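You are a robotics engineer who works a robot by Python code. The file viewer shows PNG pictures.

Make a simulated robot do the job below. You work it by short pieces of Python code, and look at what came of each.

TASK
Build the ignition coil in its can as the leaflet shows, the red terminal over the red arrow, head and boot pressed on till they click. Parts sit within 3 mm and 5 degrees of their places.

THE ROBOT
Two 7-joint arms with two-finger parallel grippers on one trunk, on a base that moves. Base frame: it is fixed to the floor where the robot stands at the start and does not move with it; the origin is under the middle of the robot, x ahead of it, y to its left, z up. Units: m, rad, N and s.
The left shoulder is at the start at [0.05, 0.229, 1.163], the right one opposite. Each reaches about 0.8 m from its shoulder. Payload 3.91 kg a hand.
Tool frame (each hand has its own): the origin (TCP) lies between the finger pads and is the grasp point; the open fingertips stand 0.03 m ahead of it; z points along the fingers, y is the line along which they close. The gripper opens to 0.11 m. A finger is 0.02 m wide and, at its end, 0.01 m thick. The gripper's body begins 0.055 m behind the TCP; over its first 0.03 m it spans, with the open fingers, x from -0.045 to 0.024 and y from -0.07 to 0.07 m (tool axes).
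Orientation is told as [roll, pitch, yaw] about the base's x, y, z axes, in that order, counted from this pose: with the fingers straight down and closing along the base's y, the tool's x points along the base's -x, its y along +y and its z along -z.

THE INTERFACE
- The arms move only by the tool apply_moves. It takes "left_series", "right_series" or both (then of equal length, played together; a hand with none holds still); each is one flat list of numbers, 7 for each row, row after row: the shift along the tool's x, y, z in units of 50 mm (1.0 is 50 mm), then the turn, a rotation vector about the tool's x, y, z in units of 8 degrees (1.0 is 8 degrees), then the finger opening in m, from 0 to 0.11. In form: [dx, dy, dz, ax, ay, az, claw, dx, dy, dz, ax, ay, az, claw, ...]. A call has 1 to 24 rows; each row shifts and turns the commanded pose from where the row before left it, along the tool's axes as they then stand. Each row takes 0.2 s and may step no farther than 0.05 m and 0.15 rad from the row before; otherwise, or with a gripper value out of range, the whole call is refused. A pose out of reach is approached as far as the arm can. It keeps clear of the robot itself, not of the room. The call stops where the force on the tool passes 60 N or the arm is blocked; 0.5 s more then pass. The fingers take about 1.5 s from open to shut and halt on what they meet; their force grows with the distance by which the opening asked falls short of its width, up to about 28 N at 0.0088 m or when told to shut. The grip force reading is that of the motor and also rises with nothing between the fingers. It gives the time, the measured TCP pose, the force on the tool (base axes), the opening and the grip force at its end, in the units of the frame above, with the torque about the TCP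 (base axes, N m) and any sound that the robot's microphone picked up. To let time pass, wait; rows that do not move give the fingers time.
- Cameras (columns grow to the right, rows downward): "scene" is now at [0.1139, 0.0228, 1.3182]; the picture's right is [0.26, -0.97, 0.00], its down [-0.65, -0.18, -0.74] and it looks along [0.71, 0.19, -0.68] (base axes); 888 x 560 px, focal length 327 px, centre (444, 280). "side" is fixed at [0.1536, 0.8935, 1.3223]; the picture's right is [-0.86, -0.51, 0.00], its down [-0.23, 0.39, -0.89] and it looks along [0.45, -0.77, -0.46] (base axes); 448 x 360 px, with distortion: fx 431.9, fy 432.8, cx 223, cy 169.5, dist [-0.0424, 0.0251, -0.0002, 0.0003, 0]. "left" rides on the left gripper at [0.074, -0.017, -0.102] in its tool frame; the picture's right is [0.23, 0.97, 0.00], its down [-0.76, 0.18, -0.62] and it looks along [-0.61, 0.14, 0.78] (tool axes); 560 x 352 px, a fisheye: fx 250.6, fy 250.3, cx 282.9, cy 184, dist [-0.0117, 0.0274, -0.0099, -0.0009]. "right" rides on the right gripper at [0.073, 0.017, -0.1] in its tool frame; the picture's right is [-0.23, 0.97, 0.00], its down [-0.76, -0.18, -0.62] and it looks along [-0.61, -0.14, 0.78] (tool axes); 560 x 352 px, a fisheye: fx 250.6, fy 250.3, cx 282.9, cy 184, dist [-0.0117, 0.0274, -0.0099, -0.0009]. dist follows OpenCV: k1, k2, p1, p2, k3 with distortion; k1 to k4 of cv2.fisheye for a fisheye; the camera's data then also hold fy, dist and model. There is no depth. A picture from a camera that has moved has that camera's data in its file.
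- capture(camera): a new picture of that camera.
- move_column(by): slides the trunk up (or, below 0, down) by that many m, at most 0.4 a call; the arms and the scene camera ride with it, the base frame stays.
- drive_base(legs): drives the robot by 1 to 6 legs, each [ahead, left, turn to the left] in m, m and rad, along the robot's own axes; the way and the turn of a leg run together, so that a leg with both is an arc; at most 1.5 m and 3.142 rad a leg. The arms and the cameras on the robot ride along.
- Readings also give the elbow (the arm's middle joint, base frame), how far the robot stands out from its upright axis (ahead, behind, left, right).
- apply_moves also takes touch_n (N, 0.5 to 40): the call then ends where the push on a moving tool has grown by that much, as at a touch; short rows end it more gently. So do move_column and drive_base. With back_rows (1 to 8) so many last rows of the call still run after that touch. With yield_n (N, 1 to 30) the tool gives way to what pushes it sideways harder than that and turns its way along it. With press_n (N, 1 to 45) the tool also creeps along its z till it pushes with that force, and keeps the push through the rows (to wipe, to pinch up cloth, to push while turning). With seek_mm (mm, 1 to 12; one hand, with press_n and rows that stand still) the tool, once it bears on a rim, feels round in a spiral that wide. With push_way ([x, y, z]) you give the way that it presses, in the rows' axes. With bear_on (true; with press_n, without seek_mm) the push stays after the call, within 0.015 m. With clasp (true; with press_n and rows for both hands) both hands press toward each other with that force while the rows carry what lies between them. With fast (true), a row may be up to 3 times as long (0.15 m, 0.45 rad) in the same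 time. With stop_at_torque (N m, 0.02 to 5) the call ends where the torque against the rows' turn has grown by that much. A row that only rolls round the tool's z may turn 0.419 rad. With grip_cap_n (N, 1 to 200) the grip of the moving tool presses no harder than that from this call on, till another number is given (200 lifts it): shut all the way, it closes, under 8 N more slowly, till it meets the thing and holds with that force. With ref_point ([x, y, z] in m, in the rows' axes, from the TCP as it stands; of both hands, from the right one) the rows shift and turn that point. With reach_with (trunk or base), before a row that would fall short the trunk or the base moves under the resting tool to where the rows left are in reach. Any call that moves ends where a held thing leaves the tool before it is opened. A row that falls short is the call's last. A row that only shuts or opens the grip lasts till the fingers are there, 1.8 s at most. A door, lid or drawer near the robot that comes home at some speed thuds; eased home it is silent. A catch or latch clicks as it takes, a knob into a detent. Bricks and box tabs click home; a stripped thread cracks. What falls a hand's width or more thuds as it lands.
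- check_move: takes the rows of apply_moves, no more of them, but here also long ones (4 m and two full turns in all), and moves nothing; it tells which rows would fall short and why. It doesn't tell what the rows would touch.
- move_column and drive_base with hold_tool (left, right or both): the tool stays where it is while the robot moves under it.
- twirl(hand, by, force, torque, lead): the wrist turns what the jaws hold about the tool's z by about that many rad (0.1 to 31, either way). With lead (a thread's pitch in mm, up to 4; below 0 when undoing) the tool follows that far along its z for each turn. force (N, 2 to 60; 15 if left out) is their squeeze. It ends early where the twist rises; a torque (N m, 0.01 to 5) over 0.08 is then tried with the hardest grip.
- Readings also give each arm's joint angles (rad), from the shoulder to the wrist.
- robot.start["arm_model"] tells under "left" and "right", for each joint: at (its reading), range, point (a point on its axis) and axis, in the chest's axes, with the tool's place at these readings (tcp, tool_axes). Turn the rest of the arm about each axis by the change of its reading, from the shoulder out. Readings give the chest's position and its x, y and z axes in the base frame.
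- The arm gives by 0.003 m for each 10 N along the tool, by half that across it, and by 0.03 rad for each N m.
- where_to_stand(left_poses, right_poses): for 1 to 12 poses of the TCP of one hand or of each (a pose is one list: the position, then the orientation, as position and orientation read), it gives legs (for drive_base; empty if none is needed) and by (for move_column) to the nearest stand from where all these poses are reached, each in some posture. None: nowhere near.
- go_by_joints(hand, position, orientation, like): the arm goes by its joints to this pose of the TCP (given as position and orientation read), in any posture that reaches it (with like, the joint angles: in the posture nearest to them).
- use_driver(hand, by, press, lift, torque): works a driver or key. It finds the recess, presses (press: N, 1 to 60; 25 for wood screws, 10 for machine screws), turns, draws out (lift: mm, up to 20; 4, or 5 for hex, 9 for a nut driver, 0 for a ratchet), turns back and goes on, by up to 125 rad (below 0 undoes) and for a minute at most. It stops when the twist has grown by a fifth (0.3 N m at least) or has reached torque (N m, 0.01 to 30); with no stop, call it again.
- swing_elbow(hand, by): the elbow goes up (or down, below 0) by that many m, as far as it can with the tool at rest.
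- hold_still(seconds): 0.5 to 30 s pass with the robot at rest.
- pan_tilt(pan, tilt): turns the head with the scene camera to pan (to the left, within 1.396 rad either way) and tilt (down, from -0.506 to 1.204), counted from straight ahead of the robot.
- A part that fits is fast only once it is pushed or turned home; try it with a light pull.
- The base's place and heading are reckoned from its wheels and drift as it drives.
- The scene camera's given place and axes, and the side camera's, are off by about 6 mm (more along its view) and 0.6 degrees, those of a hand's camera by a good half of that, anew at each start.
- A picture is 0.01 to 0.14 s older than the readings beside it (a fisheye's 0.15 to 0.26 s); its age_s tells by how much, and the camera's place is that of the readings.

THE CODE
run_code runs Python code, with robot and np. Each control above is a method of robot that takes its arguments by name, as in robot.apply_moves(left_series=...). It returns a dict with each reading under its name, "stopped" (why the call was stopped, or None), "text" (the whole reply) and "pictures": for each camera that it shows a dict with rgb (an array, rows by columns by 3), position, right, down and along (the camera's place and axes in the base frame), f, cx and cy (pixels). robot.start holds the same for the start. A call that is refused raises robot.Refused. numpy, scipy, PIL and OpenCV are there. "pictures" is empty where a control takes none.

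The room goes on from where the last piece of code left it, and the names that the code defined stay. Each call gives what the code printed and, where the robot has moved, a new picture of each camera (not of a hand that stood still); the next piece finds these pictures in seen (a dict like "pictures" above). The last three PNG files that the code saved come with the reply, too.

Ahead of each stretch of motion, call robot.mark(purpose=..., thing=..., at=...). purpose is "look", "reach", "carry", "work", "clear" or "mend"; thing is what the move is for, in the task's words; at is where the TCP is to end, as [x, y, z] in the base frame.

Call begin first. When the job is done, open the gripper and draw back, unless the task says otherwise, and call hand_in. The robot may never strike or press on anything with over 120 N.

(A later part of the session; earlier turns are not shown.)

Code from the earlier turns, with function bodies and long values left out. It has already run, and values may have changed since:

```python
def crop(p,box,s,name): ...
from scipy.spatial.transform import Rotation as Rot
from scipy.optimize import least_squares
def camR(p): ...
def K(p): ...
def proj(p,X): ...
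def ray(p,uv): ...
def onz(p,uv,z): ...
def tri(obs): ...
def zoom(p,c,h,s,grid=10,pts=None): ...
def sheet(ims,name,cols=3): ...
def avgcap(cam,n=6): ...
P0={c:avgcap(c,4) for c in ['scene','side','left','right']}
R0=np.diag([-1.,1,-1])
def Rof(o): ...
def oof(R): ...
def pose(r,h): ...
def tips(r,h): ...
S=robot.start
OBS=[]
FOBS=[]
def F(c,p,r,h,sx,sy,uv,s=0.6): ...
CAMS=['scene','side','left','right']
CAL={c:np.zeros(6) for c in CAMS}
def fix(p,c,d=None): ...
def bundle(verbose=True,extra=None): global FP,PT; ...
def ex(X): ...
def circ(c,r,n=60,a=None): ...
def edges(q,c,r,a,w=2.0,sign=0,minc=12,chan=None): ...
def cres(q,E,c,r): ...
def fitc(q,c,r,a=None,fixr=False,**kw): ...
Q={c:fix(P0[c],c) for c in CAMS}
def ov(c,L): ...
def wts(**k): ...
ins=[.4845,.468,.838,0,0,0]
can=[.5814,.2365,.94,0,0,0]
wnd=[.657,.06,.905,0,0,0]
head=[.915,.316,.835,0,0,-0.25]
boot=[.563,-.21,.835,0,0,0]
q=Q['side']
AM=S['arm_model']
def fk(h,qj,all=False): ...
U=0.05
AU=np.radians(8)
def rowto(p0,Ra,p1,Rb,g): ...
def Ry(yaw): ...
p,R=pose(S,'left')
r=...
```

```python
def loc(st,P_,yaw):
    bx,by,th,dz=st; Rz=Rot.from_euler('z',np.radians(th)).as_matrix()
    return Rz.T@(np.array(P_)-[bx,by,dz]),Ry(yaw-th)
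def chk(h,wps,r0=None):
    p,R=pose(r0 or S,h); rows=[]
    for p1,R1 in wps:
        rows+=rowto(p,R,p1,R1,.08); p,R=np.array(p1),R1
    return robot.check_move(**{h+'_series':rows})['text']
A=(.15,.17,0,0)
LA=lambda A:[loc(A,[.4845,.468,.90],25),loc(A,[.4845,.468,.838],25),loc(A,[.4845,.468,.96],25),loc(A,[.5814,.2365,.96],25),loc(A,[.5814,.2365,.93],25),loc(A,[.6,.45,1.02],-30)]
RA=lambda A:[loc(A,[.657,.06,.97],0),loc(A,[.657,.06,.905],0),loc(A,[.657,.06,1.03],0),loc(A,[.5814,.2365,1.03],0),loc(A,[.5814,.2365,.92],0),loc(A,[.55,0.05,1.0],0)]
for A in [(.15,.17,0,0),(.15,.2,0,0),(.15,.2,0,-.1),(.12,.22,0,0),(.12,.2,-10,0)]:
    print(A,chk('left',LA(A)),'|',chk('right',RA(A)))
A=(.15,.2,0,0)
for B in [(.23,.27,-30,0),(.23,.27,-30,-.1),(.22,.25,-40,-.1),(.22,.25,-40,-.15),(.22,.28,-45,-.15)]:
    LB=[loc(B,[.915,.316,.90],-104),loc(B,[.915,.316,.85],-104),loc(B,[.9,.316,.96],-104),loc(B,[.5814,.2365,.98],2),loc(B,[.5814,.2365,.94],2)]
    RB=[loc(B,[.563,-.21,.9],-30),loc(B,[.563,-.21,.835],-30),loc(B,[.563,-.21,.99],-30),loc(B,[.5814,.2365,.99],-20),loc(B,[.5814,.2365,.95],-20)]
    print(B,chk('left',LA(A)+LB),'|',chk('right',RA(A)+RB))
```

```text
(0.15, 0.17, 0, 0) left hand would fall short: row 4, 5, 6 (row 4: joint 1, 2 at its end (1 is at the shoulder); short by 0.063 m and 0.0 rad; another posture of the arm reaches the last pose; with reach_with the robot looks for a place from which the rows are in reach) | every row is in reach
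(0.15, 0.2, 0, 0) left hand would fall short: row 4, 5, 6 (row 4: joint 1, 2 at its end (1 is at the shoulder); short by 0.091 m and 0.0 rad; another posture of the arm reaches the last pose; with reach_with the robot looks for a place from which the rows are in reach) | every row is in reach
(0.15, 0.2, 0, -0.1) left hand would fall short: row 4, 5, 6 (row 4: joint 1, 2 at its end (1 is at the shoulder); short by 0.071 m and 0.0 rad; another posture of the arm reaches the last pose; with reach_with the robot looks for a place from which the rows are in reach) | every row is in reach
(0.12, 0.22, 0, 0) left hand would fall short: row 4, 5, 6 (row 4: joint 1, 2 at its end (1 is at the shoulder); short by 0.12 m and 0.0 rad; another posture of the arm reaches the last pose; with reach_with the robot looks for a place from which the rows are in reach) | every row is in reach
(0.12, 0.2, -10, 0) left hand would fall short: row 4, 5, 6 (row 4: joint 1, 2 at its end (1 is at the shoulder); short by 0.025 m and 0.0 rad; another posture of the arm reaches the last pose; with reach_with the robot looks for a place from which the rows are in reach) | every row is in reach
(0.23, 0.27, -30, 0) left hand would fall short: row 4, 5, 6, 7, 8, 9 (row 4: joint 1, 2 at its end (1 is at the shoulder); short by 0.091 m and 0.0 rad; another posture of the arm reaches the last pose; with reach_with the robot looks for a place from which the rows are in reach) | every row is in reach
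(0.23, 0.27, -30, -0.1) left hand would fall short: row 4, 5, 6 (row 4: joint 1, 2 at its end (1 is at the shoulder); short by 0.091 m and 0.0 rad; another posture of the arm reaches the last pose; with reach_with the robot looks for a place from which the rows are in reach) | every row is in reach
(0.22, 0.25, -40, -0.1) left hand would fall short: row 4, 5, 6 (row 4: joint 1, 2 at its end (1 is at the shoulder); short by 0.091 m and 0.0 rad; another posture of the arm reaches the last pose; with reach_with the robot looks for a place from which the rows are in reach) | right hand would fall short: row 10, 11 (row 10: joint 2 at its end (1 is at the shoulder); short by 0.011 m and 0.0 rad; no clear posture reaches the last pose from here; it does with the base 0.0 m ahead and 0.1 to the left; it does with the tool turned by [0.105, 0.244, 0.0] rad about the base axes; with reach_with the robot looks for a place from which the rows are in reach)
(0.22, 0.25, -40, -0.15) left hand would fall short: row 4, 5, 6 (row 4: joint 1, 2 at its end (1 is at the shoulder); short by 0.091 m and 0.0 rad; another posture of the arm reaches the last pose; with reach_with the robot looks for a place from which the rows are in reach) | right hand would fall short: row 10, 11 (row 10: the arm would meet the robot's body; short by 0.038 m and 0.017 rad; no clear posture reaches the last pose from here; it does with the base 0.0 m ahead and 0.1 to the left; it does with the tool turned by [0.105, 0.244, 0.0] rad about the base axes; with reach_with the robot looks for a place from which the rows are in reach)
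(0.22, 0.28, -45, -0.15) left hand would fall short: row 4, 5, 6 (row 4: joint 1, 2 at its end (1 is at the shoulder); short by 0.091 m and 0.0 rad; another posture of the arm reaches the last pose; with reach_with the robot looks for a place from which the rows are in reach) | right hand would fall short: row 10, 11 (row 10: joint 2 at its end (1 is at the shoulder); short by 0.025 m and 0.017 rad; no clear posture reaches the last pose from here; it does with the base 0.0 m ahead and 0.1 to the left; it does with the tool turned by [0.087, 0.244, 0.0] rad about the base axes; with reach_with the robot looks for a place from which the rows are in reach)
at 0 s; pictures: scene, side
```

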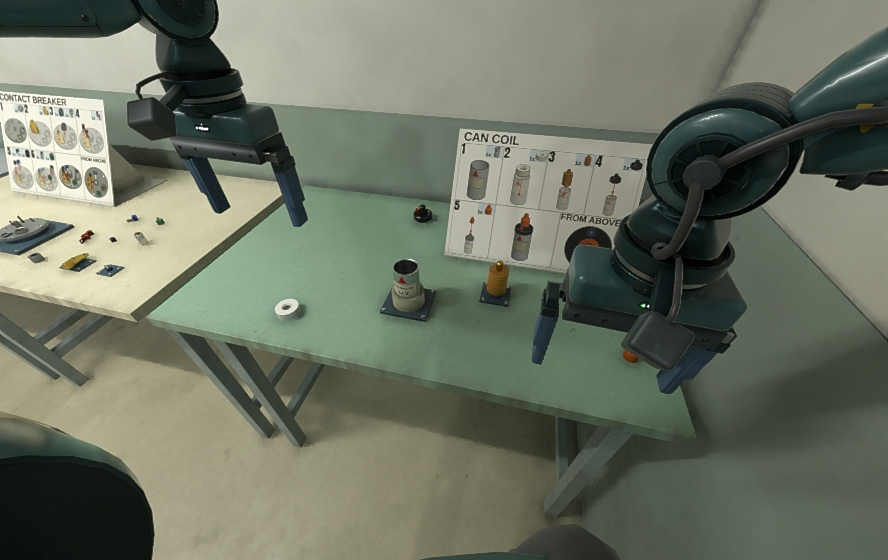

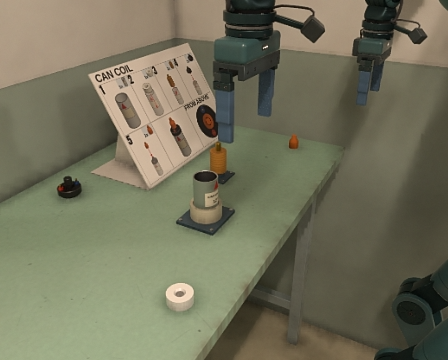

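```python
CH=np.array([0,0,1.163])
def ik(h,p,R,q0,sw=None):
    def f(qj):
        T,A_,pts=fk(h,qj,True); o=list((T-p)*10)+list(Rot.from_matrix(R.T@A_).as_rotvec())
        if sw is not None: o.append(swiv(h,pts)-sw)
        else: o+=list((qj-q0)*1e-3)
        return o
    s=least_squares(f,q0); return s.x,s.cost
def swiv(h,pts):
    s,e,w=pts[1],pts[3],pts[5]; n=(w-s)/np.linalg.norm(w-s); u=np.array([0,0,1.])-n*n[2]; u/=np.linalg.norm(u); v=np.cross(u,n)*(1 if h=='left' else -1)
    return np.arctan2((e-s)@v,(e-s)@u)
def marg(h,qj):
    r=np.array(AM[h]['range']); m=np.minimum(qj-r[:,0],r[:,1]-qj); return m.min().round(2),m.argmin()+1
A=(.15,.2,0,0);B=(.21,.24,-30,0)
qn=np.array([2.667,.988,-2.563,1.744,2.079,-1.508,.457])
for n,(p,R) in [('aboveins',loc(A,[.4845,.468,.92],25)),('ins',loc(A,[.4845,.468,.84],25)),('can',loc(A,[.5814,.2365,.935],25)),('head',loc(B,[.915,.316,.85],-104)),('canB',loc(B,[.5814,.2365,.95],2))]:
    q0=qn.copy()
    for sw in (30,45,60,75,90):
        qj,c=ik('left',p-CH,R,q0,np.radians(sw)); q0=qj; print(n,sw,qj.round(2),round(c,5),marg('left',qj),(fk('left',qj,True)[2][3]+CH).round(2))
```

```text
aboveins 30 [ 2.49  0.55 -3.01  2.28  1.9  -0.55  1.39] 0.0 (np.float64(-0.44), np.int64(3)) [0.23 0.39 1.36]
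aboveins 45 [ 2.43  0.78 -2.85  2.28  1.72 -0.78  1.48] 0.0 (np.float64(-0.29), np.int64(3)) [0.21 0.44 1.32]
aboveins 60 [ 2.29  0.99 -2.62  2.28  1.6  -1.02  1.51] 0.0 (np.float64(-0.06), np.int64(3)) [0.2  0.48 1.27]
aboveins 75 [ 1.96  1.17 -2.21  2.28  1.5  -1.26  1.51] 0.0 (np.float64(0.24), np.int64(4)) [0.18 0.51 1.2 ]
aboveins 90 [ 1.32  1.24 -1.49  2.28  1.4  -1.5   1.48] 0.0 (np.float64(0.24), np.int64(4)) [0.17 0.52 1.13]
ins 30 [ 2.18  0.57 -2.95  2.18  1.49 -0.47  1.72] 0.0 (np.float64(-0.39), np.int64(3)) [0.28 0.39 1.3 ]
ins 45 [ 2.1   0.79 -2.78  2.18  1.42 -0.71  1.67] 0.0 (np.float64(-0.21), np.int64(3)) [0.25 0.44 1.26]
ins 60 [ 1.93  0.99 -2.52  2.18  1.34 -0.94  1.61] 0.0 (np.float64(0.05), np.int64(3)) [0.22 0.48 1.21]
ins 75 [ 1.57  1.14 -2.08  2.18  1.27 -1.17  1.54] 0.0 (np.float64(0.33), np.int64(4)) [0.19 0.5  1.15]
ins 90 [ 1.    1.18 -1.42  2.18  1.18 -1.39  1.46] 0.0 (np.float64(0.33), np.int64(4)) [0.17 0.51 1.09]
can 30 [ 2.19  0.01 -2.49  1.72  2.34 -0.77  1.49] 0.0 (np.float64(0.08), np.int64(3)) [0.31 0.22 1.33]
can 45 [ 2.06  0.15 -2.3   1.72  2.07 -0.93  1.65] 0.0 (np.float64(0.26), np.int64(3)) [0.33 0.26 1.3 ]
can 60 [ 1.9   0.27 -2.09  1.72  1.85 -1.12  1.74] 0.0 (np.float64(0.47), np.int64(3)) [0.34 0.29 1.25]
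can 75 [ 1.71  0.34 -1.86  1.72  1.67 -1.31  1.78] 0.0 (np.float64(0.69), np.int64(6)) [0.35 0.32 1.2 ]
can 90 [ 1.51  0.37 -1.61  1.72  1.5  -1.51  1.78] 0.0 (np.float64(0.49), np.int64(6)) [0.35 0.32 1.14]
head 30 [ 1.76  0.55 -2.72  0.88  2.51 -0.98 -1.38] 0.0 (np.float64(-0.16), np.int64(3)) [0.32 0.39 1.19]
head 45 [ 1.69  0.65 -2.45  0.88  2.22 -1.06 -1.28] 0.0 (np.float64(0.12), np.int64(3)) [0.31 0.41 1.18]
head 60 [ 1.58  0.72 -2.14  0.88  1.96 -1.15 -1.22] 0.0 (np.float64(0.42), np.int64(3)) [0.29 0.42 1.15]
head 75 [ 1.45  0.76 -1.81  0.88  1.71 -1.26 -1.19] 0.0 (np.float64(0.75), np.int64(6)) [0.29 0.43 1.13]
head 90 [ 1.29  0.77 -1.47  0.88  1.48 -1.37 -1.18] 0.0 (np.float64(0.63), np.int64(6)) [0.28 0.43 1.1 ]
canB 30 [ 2.5   0.37 -2.75  2.33  2.02 -0.59  1.73] 0.0 (np.float64(-0.18), np.int64(3)) [0.24 0.33 1.39]
canB 45 [ 2.38  0.58 -2.58  2.33  1.82 -0.81  1.86] 0.0 (np.float64(-0.02), np.int64(3)) [0.25 0.39 1.34]
canB 60 [ 2.19  0.77 -2.35  2.33  1.69 -1.05  1.91] 0.0 (np.float64(0.19), np.int64(4)) [0.25 0.43 1.29]
canB 75 [ 1.9   0.91 -2.02  2.33  1.59 -1.3   1.93] 0.0 (np.float64(0.19), np.int64(4)) [0.25 0.46 1.22]
canB 90 [ 1.51  0.96 -1.59  2.33  1.49 -1.54  1.92] 0.0 (np.float64(0.19), np.int64(4)) [0.24 0.47 1.15]
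at 0 s; pictures: none, as the robot has not moved
```

```python
qa=np.array(AM['left']['at']); qb=np.array([1.5,1.23,-1.7,2.28,1.42,-1.45,1.49])
for t in np.linspace(0,1,7):
    T,A_,pts=fk('left',qa+(qb-qa)*t,True); print((T+CH+[.15,.2,0]).round(3),A_[:,2].round(2),(pts[3]+CH+[.15,.2,0]).round(2))
def show(r,hs=('left','right')):
    print('t',r['time'],'stopped',r['stopped'])
    for k,v in r.items():
        if k in('text','pictures','time','stopped','chest axes'): continue
        if k.startswith(('left_','right_')) and not k.startswith(tuple(hs)): continue
        print(' ',k,v)
robot.mark(purpose='reach',thing='insulator',at=[.574,.566,1.116])
rA=robot.drive_base(legs=[[.15,.2,0]]); show(rA)
```

```text
[0.574 0.565 1.116] [ 0.  0. -1.] [0.3  0.68 1.32]
[0.53  0.636 1.088] [ 0.01  0.02 -1.  ] [0.24 0.71 1.29]
[0.495 0.656 1.036] [-0.01 -0.03 -1.  ] [0.2  0.73 1.25]
[0.481 0.628 0.982] [-0.03 -0.1  -0.99] [0.2  0.74 1.19]
[0.482 0.572 0.943] [-0.05 -0.13 -0.99] [0.23 0.74 1.15]
[0.486 0.51  0.924] [-0.05 -0.1  -0.99] [0.27 0.73 1.14]
[0.483 0.467 0.919] [-0.    0.01 -1.  ] [0.32 0.71 1.15]
t 2.5 stopped None
  left_position [0.5703, 0.5605, 1.1163]
  left_orientation [-0.001, 0.0, 0.002]
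  left_contact_force [0.2, 0.2, 1.0]
  left_wrist_torque [-0.01, -0.02, 0.03]
  left_gripper_width 0.11
  left_grip_force 0.1
  left_joint angles [-0.475, 2.154, 0.578, 1.744, 2.079, -1.51, 0.457]
  left_elbow [0.2948, 0.6773, 1.3159]
  right_position [0.4931, 0.1244, 1.0557]
  right_orientation [0.0, -0.001, 0.001]
  right_contact_force [0.3, -0.5, -0.3]
  right_wrist_torque [0.04, 0.02, 0.03]
  right_gripper_width 0.11
  right_grip_force 0.1
  right_joint angles [2.618, 0.202, -2.391, 2.072, -0.644, 0.897, -2.079]
  right_elbow [0.3634, -0.0807, 1.4185]
  trunk travel left (down, up) [-0.383, 0.12]
  robot x, y, heading [0.1469, 0.1941, -0.0]
  stands out [0.469, 0.295, 0.554, 0.345]
  chest position [0.1478, 0.196, 1.1629]
  head pan, tilt [0.264, 0.74]
at 2 s; pictures: scene, right, left, side
```

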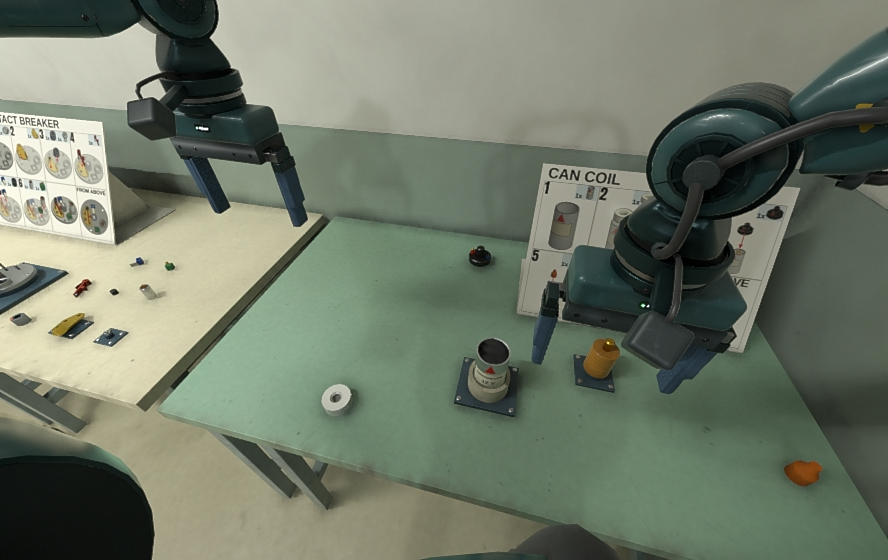

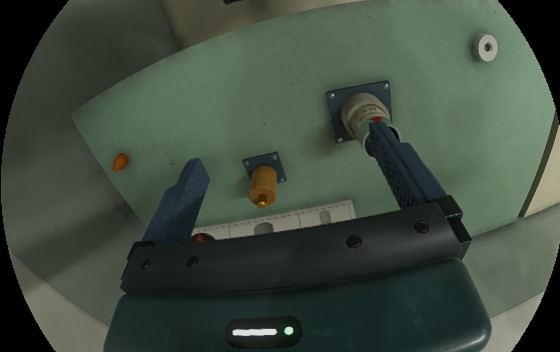

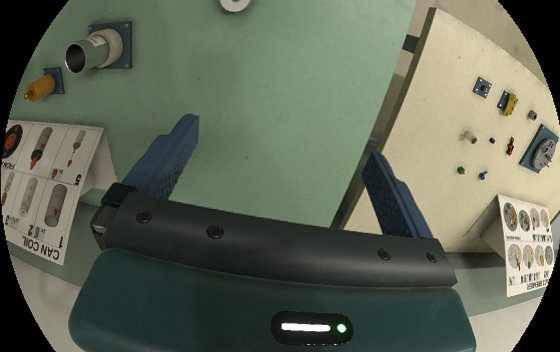

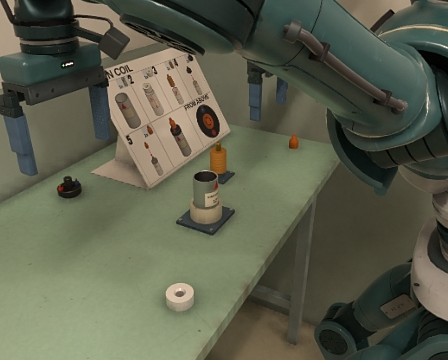

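```python
P1={c:avgcap(c,4) for c in CAMS}; Q1={c:fix(P1[c],c) for c in CAMS}
print(P1['side']['position'],P1['scene']['position'])
allp=np.array(list(PT.values()))
ims=[]
for c in ['scene','right','left']:
    ims.append(zoom(Q1[c],proj(Q1[c],[.5814,.2365,.84])[0],45,6,10,proj(Q1[c],allp)))
for c in ['scene','right','left']:
    ims.append(zoom(Q1[c],proj(Q1[c],[.657,.06,.835])[0],34,8,10,proj(Q1[c],allp)))
sheet(ims,'a.png',3)
ims=[zoom(Q1[c],proj(Q1[c],PT[n]-[0,0,.01])[0],20,13,5,proj(Q1[c],allp)) for c,n in [('scene','instop'),('right','instop'),('scene','tower'),('scene','boottop'),('right','boottop'),('scene','leafTL')]]
sheet(ims,'b.png',3)
crop(P1['side'],(248,100,448,360),4,'c.png')
```

```text
[0.1536 0.8935 1.3223] [0.2611 0.2177 1.3183]
at 2 s; pictures: a.png, b.png, c.png
```

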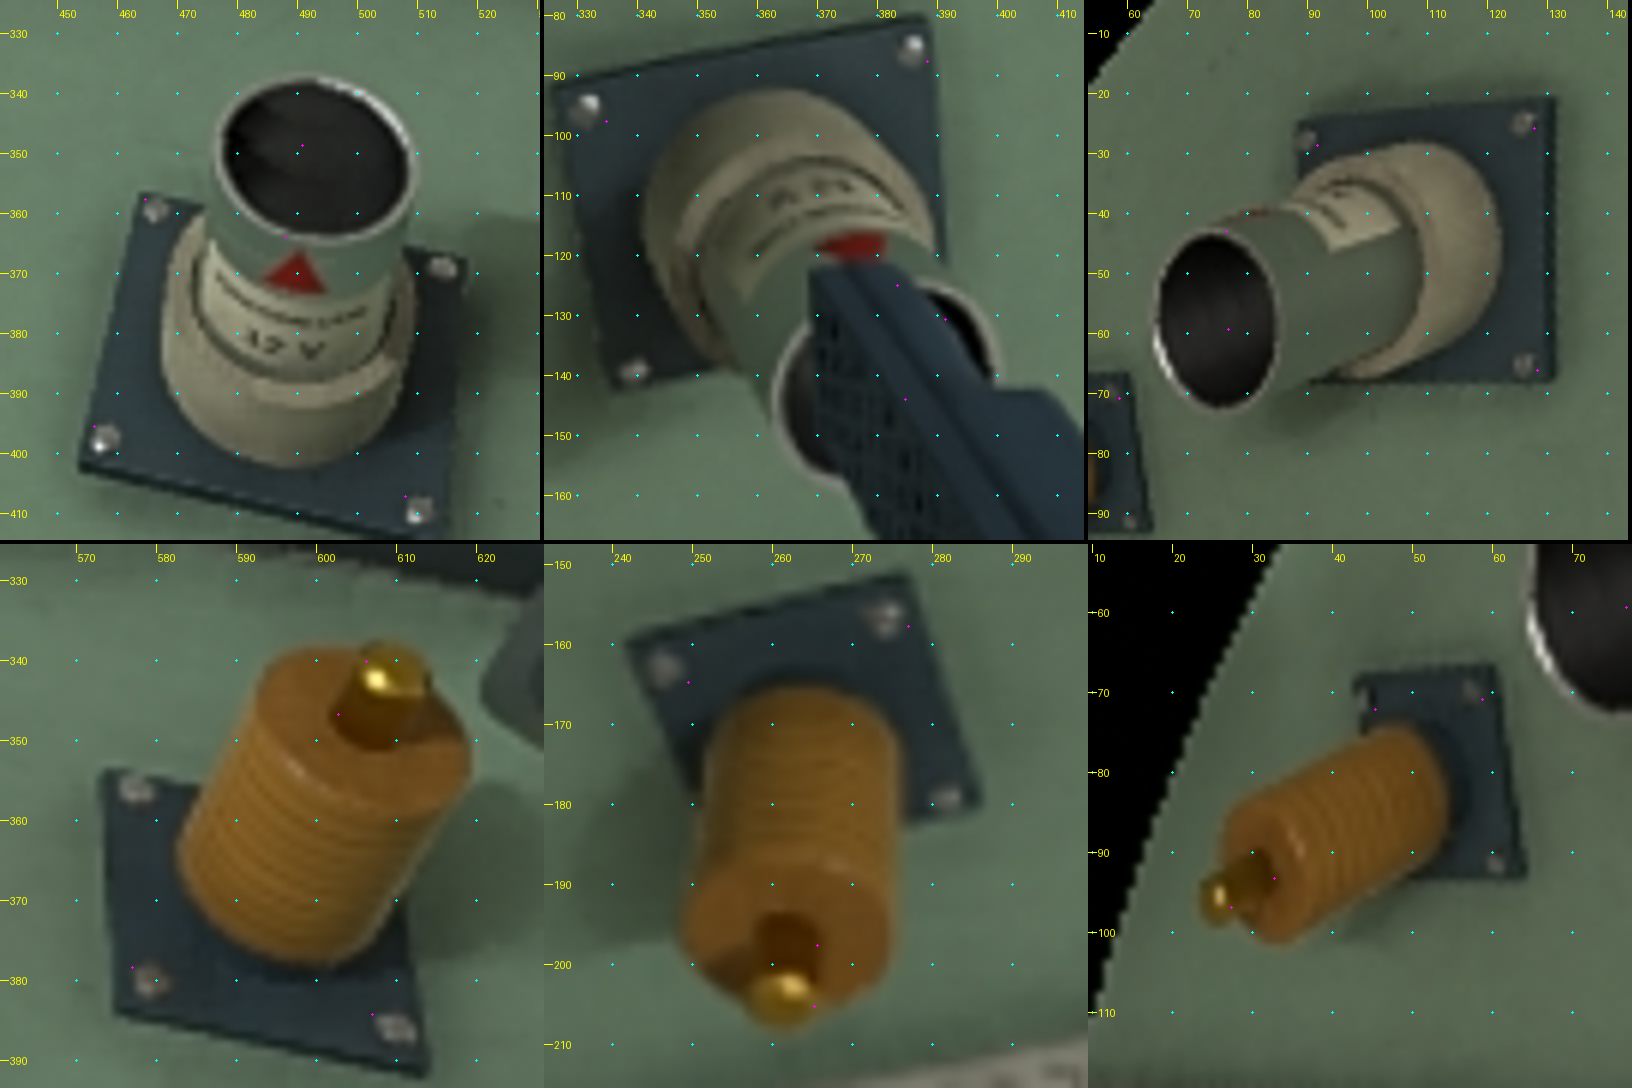

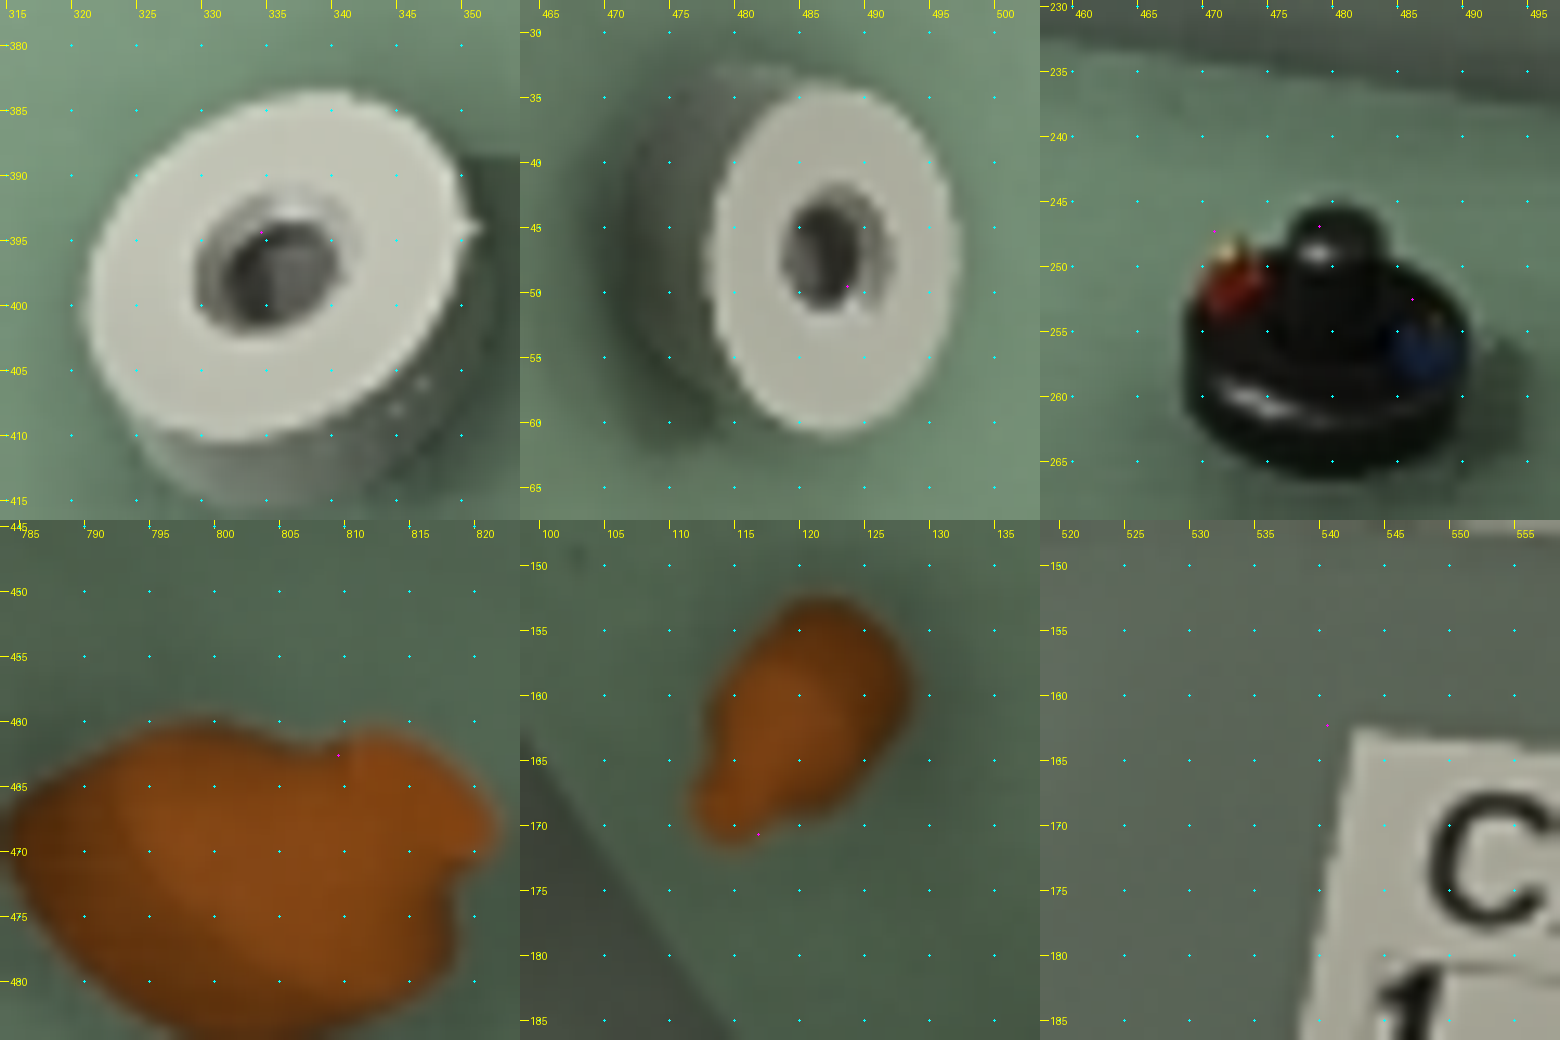

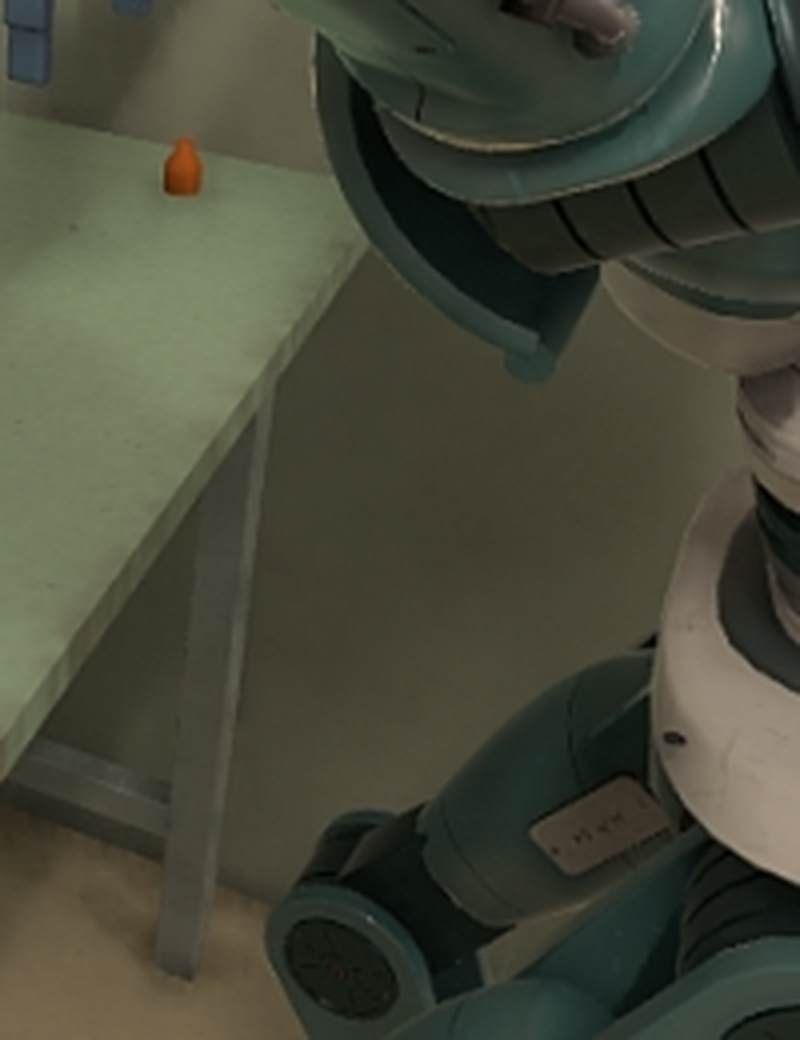

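```python
for c in ['scene','left','right']: print(c,(P1[c]['position']-P0[c]['position']).round(4),Rot.from_matrix(camR(P1[c]).T@camR(P0[c])).as_rotvec().round(4))
for h in ['left','right']: print(h,np.array(rA[h+'_position'])-S[h+'_position'])
ST={0:np.zeros(3),1:np.zeros(3)}; CUR=1; PIV=np.array([.58,.236,0])
def Tw(k,v=None):
    v=ST[k] if v is None else v; R=Rot.from_euler('z',v[2]).as_matrix(); return R,PIV-R@PIV+[v[0],v[1],0]
def fix(p,c,d=None,st=None,e=None):
    d=CAL[c] if d is None else d
    if e is not None: d=d+e
    R=camR(p); U_,_,Vt=np.linalg.svd(R); R=U_@Vt
    q=dict(p); pos=np.array(p['position'])+R.T@d[:3]
    R2=Rot.from_rotvec(d[3:]).as_matrix().T@R
    if c!='side':
        k=p.get('stand',0); Rw,tw=Tw(k,None if st is None else st[k]); pos=Rw@pos+tw; R2=R2@Rw.T
    q['position']=pos; q['right'],q['down'],q['along']=R2
    return q
def pose(r,h,st=None):
    k=r.get('stand',0); Rw,tw=Tw(k,None if st is None else st[k])
    return Rw@np.array(r[h+'_position'])+tw,Rw@Rof(r[h+'_orientation'])
_avg=avgcap
def cap(c,n=4):
    p=_avg(c,n); p['stand']=CUR; return p
for c in CAMS: P1[c]['stand']=1
rA['stand']=1
def add(P_,o,s=.4):
    for k,d in o.items():
        for c,uv in d.items(): OBS.append((k,c,P_[c],uv,s))
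add(P0,{'scrBR':{'scene':(432.1,290.5)},'wBL':{'left':(135.6,159.4)}})
add(P1,{'scrFL':{'scene':(457.9,397.6),'right':(385.6,86),'left':(125.8,25)},
'scrFR':{'scene':(510.4,409.4),'right':(331.7,95.6),'left':(90,27.6)},
'scrBL':{'scene':(466.3,359.4),'left':(126,65)},
'scrBR':{'scene':(514.2,369),'right':(339.4,139.2)},
'wFL':{'scene':(579.2,380.1),'right':(274.2,156.7),'left':(57.6,69.6)},
'wFR':{'scene':(609.8,385.9),'right':(246.7,162.9)},
'wBL':{'scene':(577.4,356.1),'right':(281.7,179.1),'left':(60.4,91.4)},
'arrow':{'scene':(490.2,366)},'leafTL':{'scene':(542.6,162.5)}})
add(P1,{'boottop':{'scene':(815,466.3),'right':(114.7,168.8)},'wtip':{'scene':(609.2,341.8),'right':(261.3,204.2),'left':(26,95.8)},'tower':{'scene':(480.4,248)},'redtip':{'scene':(472.4,248.6)},'bluetip':{'scene':(487.5,253.9)}},.8)
def cobs(name,c,p,r,sign,a=None,w=3.5):
    q=fix(p,c); cc,rr,E,sd=fitc(q,PT[name],r,a=a,sign=sign,w=w); cc,rr,E,sd=fitc(q,cc,rr,a=a,sign=sign,w=1.2)
    print(name,c,cc.round(4),round(rr,4),len(E),round(sd,2)); OBS.append((name,c,p,proj(q,cc)[0],.2)); return cc,rr
OBS=[o for o in OBS if o[0] not in('cantop','instop')]
for c in CAMS: cobs('instop',c,P0[c],.023,-1)
for c in ['scene','side','right']: cobs('cantop',c,P0[c],.023,1,w=1.5)
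for c in ['scene','right']: cobs('instop',c,P1[c],.023,-1)
for c in ['scene','left']: cobs('cantop',c,P1[c],.023,1)
def bundle(verbose=True,extra=None):
    global PT,FP,PE
    names=sorted({o[0] for o in OBS}); ks=[k for k in ST if k>0]
    pics=list({id(o[2]):1 for o in OBS if o[1]!='side'})
    X0=[tri([(fix(o[2],o[1]),o[3]) for o in OBS if o[0]==n])[0] for n in names]
    n1=27+3*len(ks); n2=n1+3*len(names)
    x0=np.r_[np.concatenate([CAL[c] for c in CAMS]),FP,np.ravel([ST[k] for k in ks]),np.ravel(X0),np.zeros(6*len(pics))]
    grp={}
    for o in OBS: grp.setdefault(id(o[2]),[]).append(o)
    def res(x,show=False):
        cal={c:x[6*i:6*i+6] for i,c in enumerate(CAMS)}; fw,fz,fo=x[24:27]; X=dict(zip(names,x[n1:n2].reshape(-1,3)))
        st={0:np.zeros(3),**dict(zip(ks,x[27:n1].reshape(-1,3)))}; pe=dict(zip(pics,x[n2:].reshape(-1,6)))
        out=[]
        for i,L in grp.items():
            c,p=L[0][1],L[0][2]; e=proj(fix(p,c,cal[c],st,pe.get(i)),[X[o[0]] for o in L])-np.array([o[3] for o in L]); sg=np.array([o[4] for o in L])[:,None]
            out+=list((e/sg).ravel())
            if show:
                for o,ee in zip(L,e):
                    if np.abs(ee).max()>2*o[4]: print(' big',o[0],c,ee.round(1))
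        cache={}
        for c,p,r,h,sx,sy,uv,s in FOBS:
            if (id(p),h) not in cache: cache[id(p),h]=(fix(p,c,cal[c],st,pe.get(id(p))),pose(r,h,st))
            q,(t,R)=cache[id(p),h]; e=proj(q,t+R@[sx*fw,sy*(r[h+'_gripper_width']/2+fo),fz])[0]-uv; out+=list(e/s)
            if show and np.abs(e).max()>2*s: print(' bigF',c,h,sx,sy,e.round(1))
        for c in CAMS:
            k=1 if c in('scene','side') else .6
            out+=list(cal[c]/(k*np.array([.005,.005,.012,.008,.008,.008])))
        out+=[(fw-.01)/.001,(fz-.03)/.001,fo/.0005]
        for e in pe.values(): out+=list(e/np.array([.0006]*3+[.001]*3))
        if extra: out+=list(extra(X))
        return np.array(out)
    s=least_squares(res,x0,x_scale=0.01,loss='soft_l1',f_scale=2,max_nfev=15)
    x=s.x; sd=np.sqrt(np.diag(np.linalg.inv(s.jac.T@s.jac)))
    for i,c in enumerate(CAMS): CAL[c]=x[6*i:6*i+6]
    for i,k in enumerate(ks): ST[k]=x[27+3*i:30+3*i]
    PT=dict(zip(names,x[n1:n2].reshape(-1,3))); FP=x[24:27]; PE=dict(zip(pics,x[n2:].reshape(-1,6)))
    if verbose:
        res(x,True); print('cost',s.cost,len(s.fun)-len(x),'finger',FP.round(4),'ST',{k:v.round(4) for k,v in ST.items()})
        for i,c in enumerate(CAMS): print(c,(CAL[c]*1000).round(1),(sd[6*i:6*i+6]*1000).round(1))
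        for i,n in enumerate(names): print(n,PT[n].round(4),(sd[n1+3*i:n1+3+3*i]*1000).round(1))
def ex(X): return [(X['scrFL'][2]-X[k][2])/.0002 for k in('scrFR','scrBL','scrBR')]+[(X['wFL'][2]-X[k][2])/.0002 for k in('wFR','wBL')]+[(X['tabL'][2]-X['tabR'][2])/.0005]
bundle(extra=ex)
```

```text
scene [1.472e-01 1.949e-01 1.000e-04] [ 0.0004 -0.0004  0.0002]
left [0.1473 0.1954 0.0016] [ 0.0009 -0.0015 -0.0003]
right [ 0.1473  0.1952 -0.0002] [ 0.0019  0.0014 -0.0008]
left [1.464e-01 1.948e-01 1.000e-04]
right [ 0.148   0.1939 -0.0018]
instop scene [0.4844 0.4679 0.8185] 0.023 60 0.12
instop side [0.4843 0.4678 0.8185] 0.0229 60 0.13
instop left [0.4849 0.4681 0.8185] 0.023 60 0.15
instop right [0.4855 0.4698 0.8185] 0.023 60 0.14
cantop scene [0.5812 0.2364 0.9015] 0.0227 60 0.24
cantop side [0.5814 0.2371 0.9015] 0.0231 60 0.14
cantop right [0.5824 0.2373 0.9015] 0.0228 60 0.19
instop scene [0.4814 0.4642 0.8185] 0.023 60 0.15
instop right [0.4812 0.4657 0.8185] 0.023 60 0.15
cantop scene [0.5789 0.2325 0.9015] 0.0232 60 0.2
cantop left [0.5794 0.2315 0.9015] 0.0233 60 0.23
 big wFL side [-1.3  0.1]
cost 30.831332086884665 158 finger [0.0096 0.0303 0.0005] ST {0: array([0., 0., 0.]), 1: array([0.0031, 0.0045, 0.0006])}
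scene [ -4.9  -7.9  13.    1.1  -3.6 -10.5] [1.2 1.3 1.  2.7 2.3 1.4]
side [ 0.1  0.5  0.1 -4.7  3.1 -4.8] [1.6 2.  2.5 2.5 2.1 2.4]
left [ 0.3  1.7 -4.9 -2.7 -4.  -3.1] [0.7 0.9 1.1 2.8 2.2 1.7]
right [ 1.1 -2.2 -9.6 -1.  -2.  -1.9] [0.6 0.9 1.2 3.  1.8 1.4]
arrow [0.5553 0.2356 0.8994] [1.  0.6 1.4]
bluetip [0.9102 0.2961 0.8311] [2.5 1.3 2.3]
boottop [ 0.5632 -0.2102  0.8367] [2.  2.3 2.8]
cantop [0.5817 0.2364 0.9015] [0.9 0.5 1.3]
instop [0.4845 0.4679 0.8189] [1.  0.8 1.4]
leafBL [0.7596 0.207  0.8045] [2.  1.1 2.1]
leafTL [0.9135 0.2131 1.063 ] [2.2 0.9 1.9]
leafTR [ 0.925  -0.2044  1.0644] [7.3 8.  3.1]
redtip [0.9203 0.336  0.8312] [2.5 1.3 2.3]
scrBL [0.6174 0.2808 0.8092] [1.2 0.8 1.5]
scrBR [0.621  0.1948 0.8092] [1.3 0.7 1.5]
scrFL [0.5416 0.2777 0.8092] [1.  0.6 1.5]
scrFR [0.5447 0.1922 0.8092] [1.  0.6 1.5]
tabL [0.3922 0.7461 0.7999] [1.4 3.2 2.8]
tabR [ 0.4331 -0.2888  0.7998] [1.9 2.2 2.8]
tower [0.9152 0.3155 0.8405] [2.5 1.3 2.3]
wBL [0.6825 0.0848 0.8054] [1.5 0.8 1.7]
wFL [0.6324 0.0831 0.8054] [1.3 0.7 1.7]
wFR [0.6348 0.0332 0.8053] [1.4 0.7 1.7]
wtip [0.6581 0.0596 0.8898] [1.4 0.8 1.7]
wtop [0.6572 0.0598 0.8732] [2.3 1.6 2.4]
at 2 s; pictures: none, as the robot has not moved
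```

```python
def torep(p,R):
    Rw,tw=Tw(CUR); return Rw.T@(np.array(p)-tw),Rw.T@R
def tag(r): r['stand']=CUR; return r
p,R=torep([.4845,.468,.91],Ry(25))
robot.mark(purpose='reach',thing='insulator',at=p.round(4).tolist())
r=tag(robot.go_by_joints(hand='left',position=p.tolist(),orientation=oof(R).tolist(),like=[1.5,1.22,-1.75,2.27,1.4,-1.4,1.5])); show(r,('left',)); last=r
```

```text
t 6.7 stopped None
  left_position [0.4823, 0.4645, 0.9106]
  left_orientation [0.0, 0.001, 0.432]
  left_contact_force [-0.1, 0.0, 0.0]
  left_wrist_torque [0.0, 0.01, 0.05]
  left_gripper_width 0.11
  left_grip_force 0.1
  left_joint angles [1.443, 1.236, -1.674, 2.269, 1.395, -1.426, 1.48]
  left_elbow [0.3174, 0.7118, 1.1476]
  trunk travel left (down, up) [-0.383, 0.12]
  robot x, y, heading [0.1471, 0.1945, -0.0]
  stands out [0.393, 0.295, 0.577, 0.344]
  chest position [0.1475, 0.1954, 1.1628]
  head pan, tilt [0.264, 0.742]
  stand 1
at 7 s; pictures: scene, left, side
```

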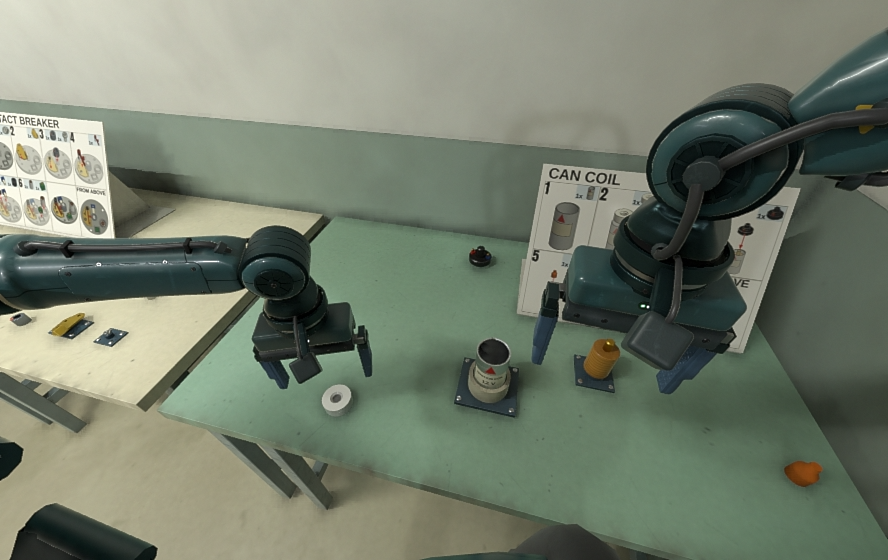

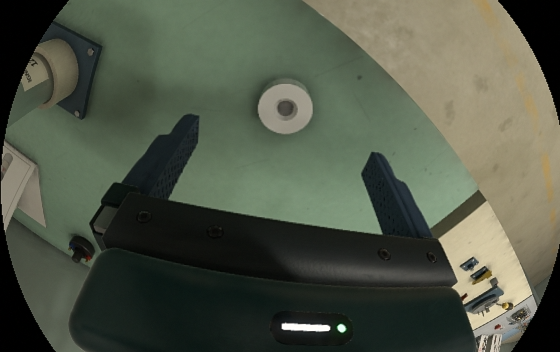

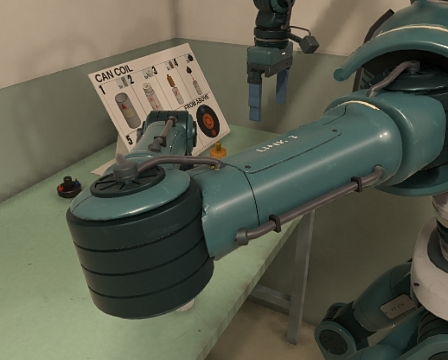

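```python
P2={c:cap(c) for c in ['left','scene']}; r2=last
cc,rr=cobs('instop','left',P2['left'],.023,-1)
q=fix(P2['left'],'left')
cb,rb,E,sd=fitc(q,[cc[0],cc[1],.8],.023,a=np.arange(170,260,4.),fixr=True,w=2,minc=4); print(cb,rb,len(E),sd)
print(pose(last,'left'))
allp=np.array(list(PT.values()))
u=np.vstack([proj(q,circ(cc,rr)),proj(q,circ([cc[0],cc[1],.8],rr))])
qs=fix(P2['scene'],'scene')
sheet([zoom(q,(285,105),40,8,10,u),zoom(q,(75,80),45,7,10,proj(q,allp)),zoom(q,(82,250),20,16,5,proj(q,allp)),zoom(qs,(325,375),64,5,10,proj(qs,tips(last,'left')))],'a.png',2)
```

```text
instop left [0.4848 0.4686 0.8189] 0.0228 60 0.14
[0.48505685 0.46902351 0.8       ] 0.023000000619222048 23 0.13816331471696439
(array([0.48527132, 0.46896445, 0.9106    ]), array([[-9.07892553e-01, -4.19201966e-01, -9.07892856e-04],
       [-4.19201756e-01,  9.07893007e-01, -4.19201896e-04],
       [ 9.99999833e-04, -2.71050543e-20, -9.99999500e-01]]))
at 7 s; pictures: a.png
```

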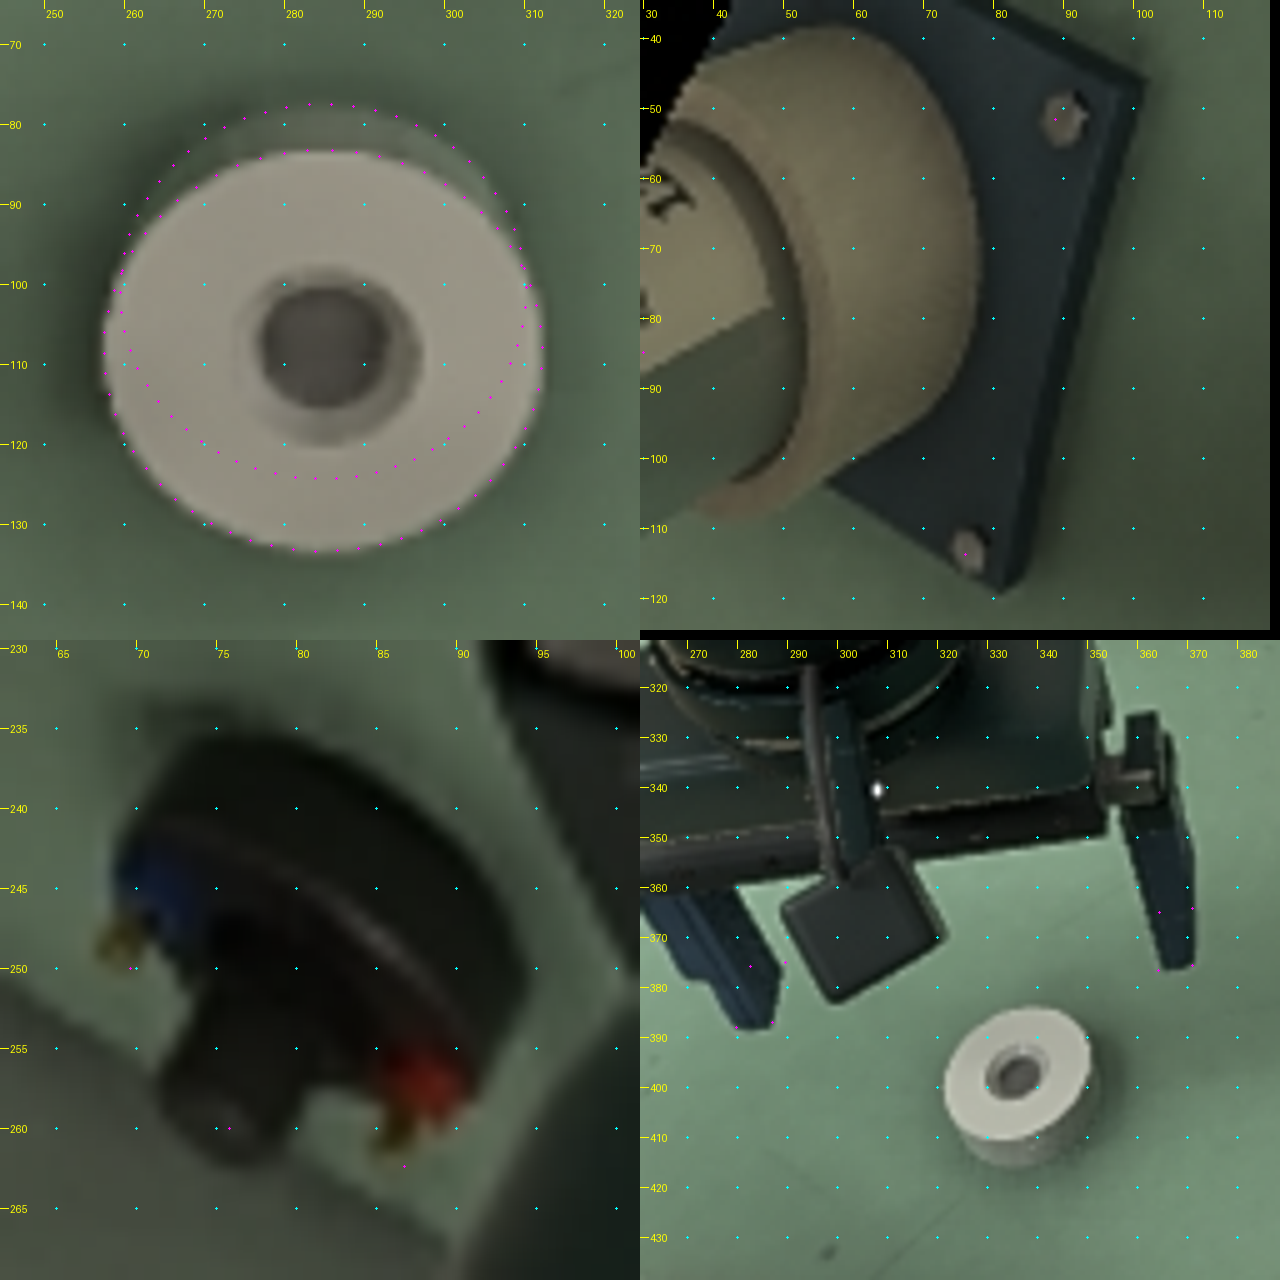

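```python
from scipy.spatial.transform import Slerp
CMD={'left':[np.array([.4848,.4684,.9102]),Ry(24.9),.11],'right':[np.array([.3454,-.0705,1.0562])+[.1473,.1952,0]+[.0032,.0044,0],Ry(0.04),.11]}
def path(h,wps,n,g=None,blend=.04,gspan=(0,.8),rspan=(0,1),R1=None):
    """smooth way through waypoints; returns n poses"""
    p0,Ra,g0=CMD[h]; pts=[np.array(p0)]+[np.array(w,float) for w in wps]; dense=[pts[0]]
    for i in range(1,len(pts)-1):
        a,b,c=pts[i-1],pts[i],pts[i+1]; la,lc=np.linalg.norm(a-b),np.linalg.norm(c-b)
        bl=blend[i-1] if np.ndim(blend) else blend
        s=b+(a-b)/la*min(bl,la*(1 if i==1 else .5)); e=b+(c-b)/lc*min(bl,lc*(1 if i==len(pts)-2 else .5))
        dense+=[(1-t)**2*s+2*t*(1-t)*b+t*t*e for t in np.linspace(0,1,12)]
    dense=np.array(dense+[pts[-1]]); L=np.r_[0,np.cumsum(np.linalg.norm(np.diff(dense,axis=0),axis=1)+1e-12)]
    v=np.minimum(np.minimum(np.arange(n)+.6,n-np.arange(n)-.5)/min(3,n/2),1); u=np.cumsum(v)/v.sum()
    Rb=Ra if R1 is None else R1; g=g0 if g is None else g; rv=Rot.from_matrix(Ra.T@Rb).as_rotvec(); out=[]
    for t in u:
        f=lambda sp:np.clip((t-sp[0])/(sp[1]-sp[0]),0,1)
        out.append((np.array([np.interp(t*L[-1],L,dense[:,k]) for k in range(3)]),Ra@Rot.from_rotvec(rv*f(rspan)).as_matrix(),g0+(g-g0)*f(gspan)))
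    return out
def rows(h,ps):
    p,R,_=CMD[h]; o=[]
    for p1,R1,g in ps: o+=[float(x) for x in rowto(p,R,p1,R1,g)]; p,R=p1,R1
    return o
def go(left=None,right=None,check=True,quiet=False,**kw):
    global last
    a={h+'_series':rows(h,ps) for h,ps in(('left',left),('right',right)) if ps}
    if check:
        t=robot.check_move(**a)['text']
        if 'every row is in reach' not in t: print('CHECK',t); return None
    r=tag(robot.apply_moves(**a,**kw)); last=r
    for h,ps in(('left',left),('right',right)):
        if ps:
            CMD[h]=list(ps[-1])
            if r['stopped'] or 'press_n' in kw or 'yield_n' in kw: CMD[h][:2]=pose(r,h)
            p,R=pose(r,h); print(h,'world',p.round(4),np.degrees(oof(R)).round(2),'cmd',ps[-1][0].round(4))
    if not quiet: show(r,tuple(h for h,ps in(('left',left),('right',right)) if ps))
    return r
def grip(h,g,n=1): return [(CMD[h][0].copy(),CMD[h][1],g)]*n
robot.mark(purpose='reach',thing='insulator',at=torep([.4846,.4682,.8408],R0)[0].round(4).tolist())
ps=path('left',[[.4846,.4682,.8408]],6,g=.062); ps+=[(ps[-1][0],ps[-1][1],.062),(ps[-1][0],ps[-1][1],.034)]
go(left=ps,grip_cap_n=18);
```

```text
left world [0.4879 0.4648 0.8486] [-1.38 -0.46 24.73] cmd [0.4846 0.4682 0.8408]
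t 9.7 stopped None
  left_position [0.4849, 0.4603, 0.8486]
  left_orientation [-0.024, -0.008, 0.431]
  left_contact_force [2.3, -2.2, 20.9]
  left_mean force [1.07, -2.22, 20.76]
  left_wrist_torque [-0.42, -0.25, -0.03]
  left_gripper_width 0.0349
  left_grip_force 1.7
  left_joint angles [1.295, 1.196, -1.728, 2.197, 1.23, -1.276, 1.491]
  left_elbow [0.3225, 0.7055, 1.1226]
  left joints allow a turn about the tool's z of [4.538, -1.396]
  trunk travel left (down, up) [-0.383, 0.12]
  robot x, y, heading [0.1472, 0.1945, -0.0]
  stands out [0.392, 0.295, 0.573, 0.346]
  chest position [0.1457, 0.1958, 1.1627]
  head pan, tilt [0.264, 0.742]
  stand 1
at 10 s; pictures: scene, left, side
```

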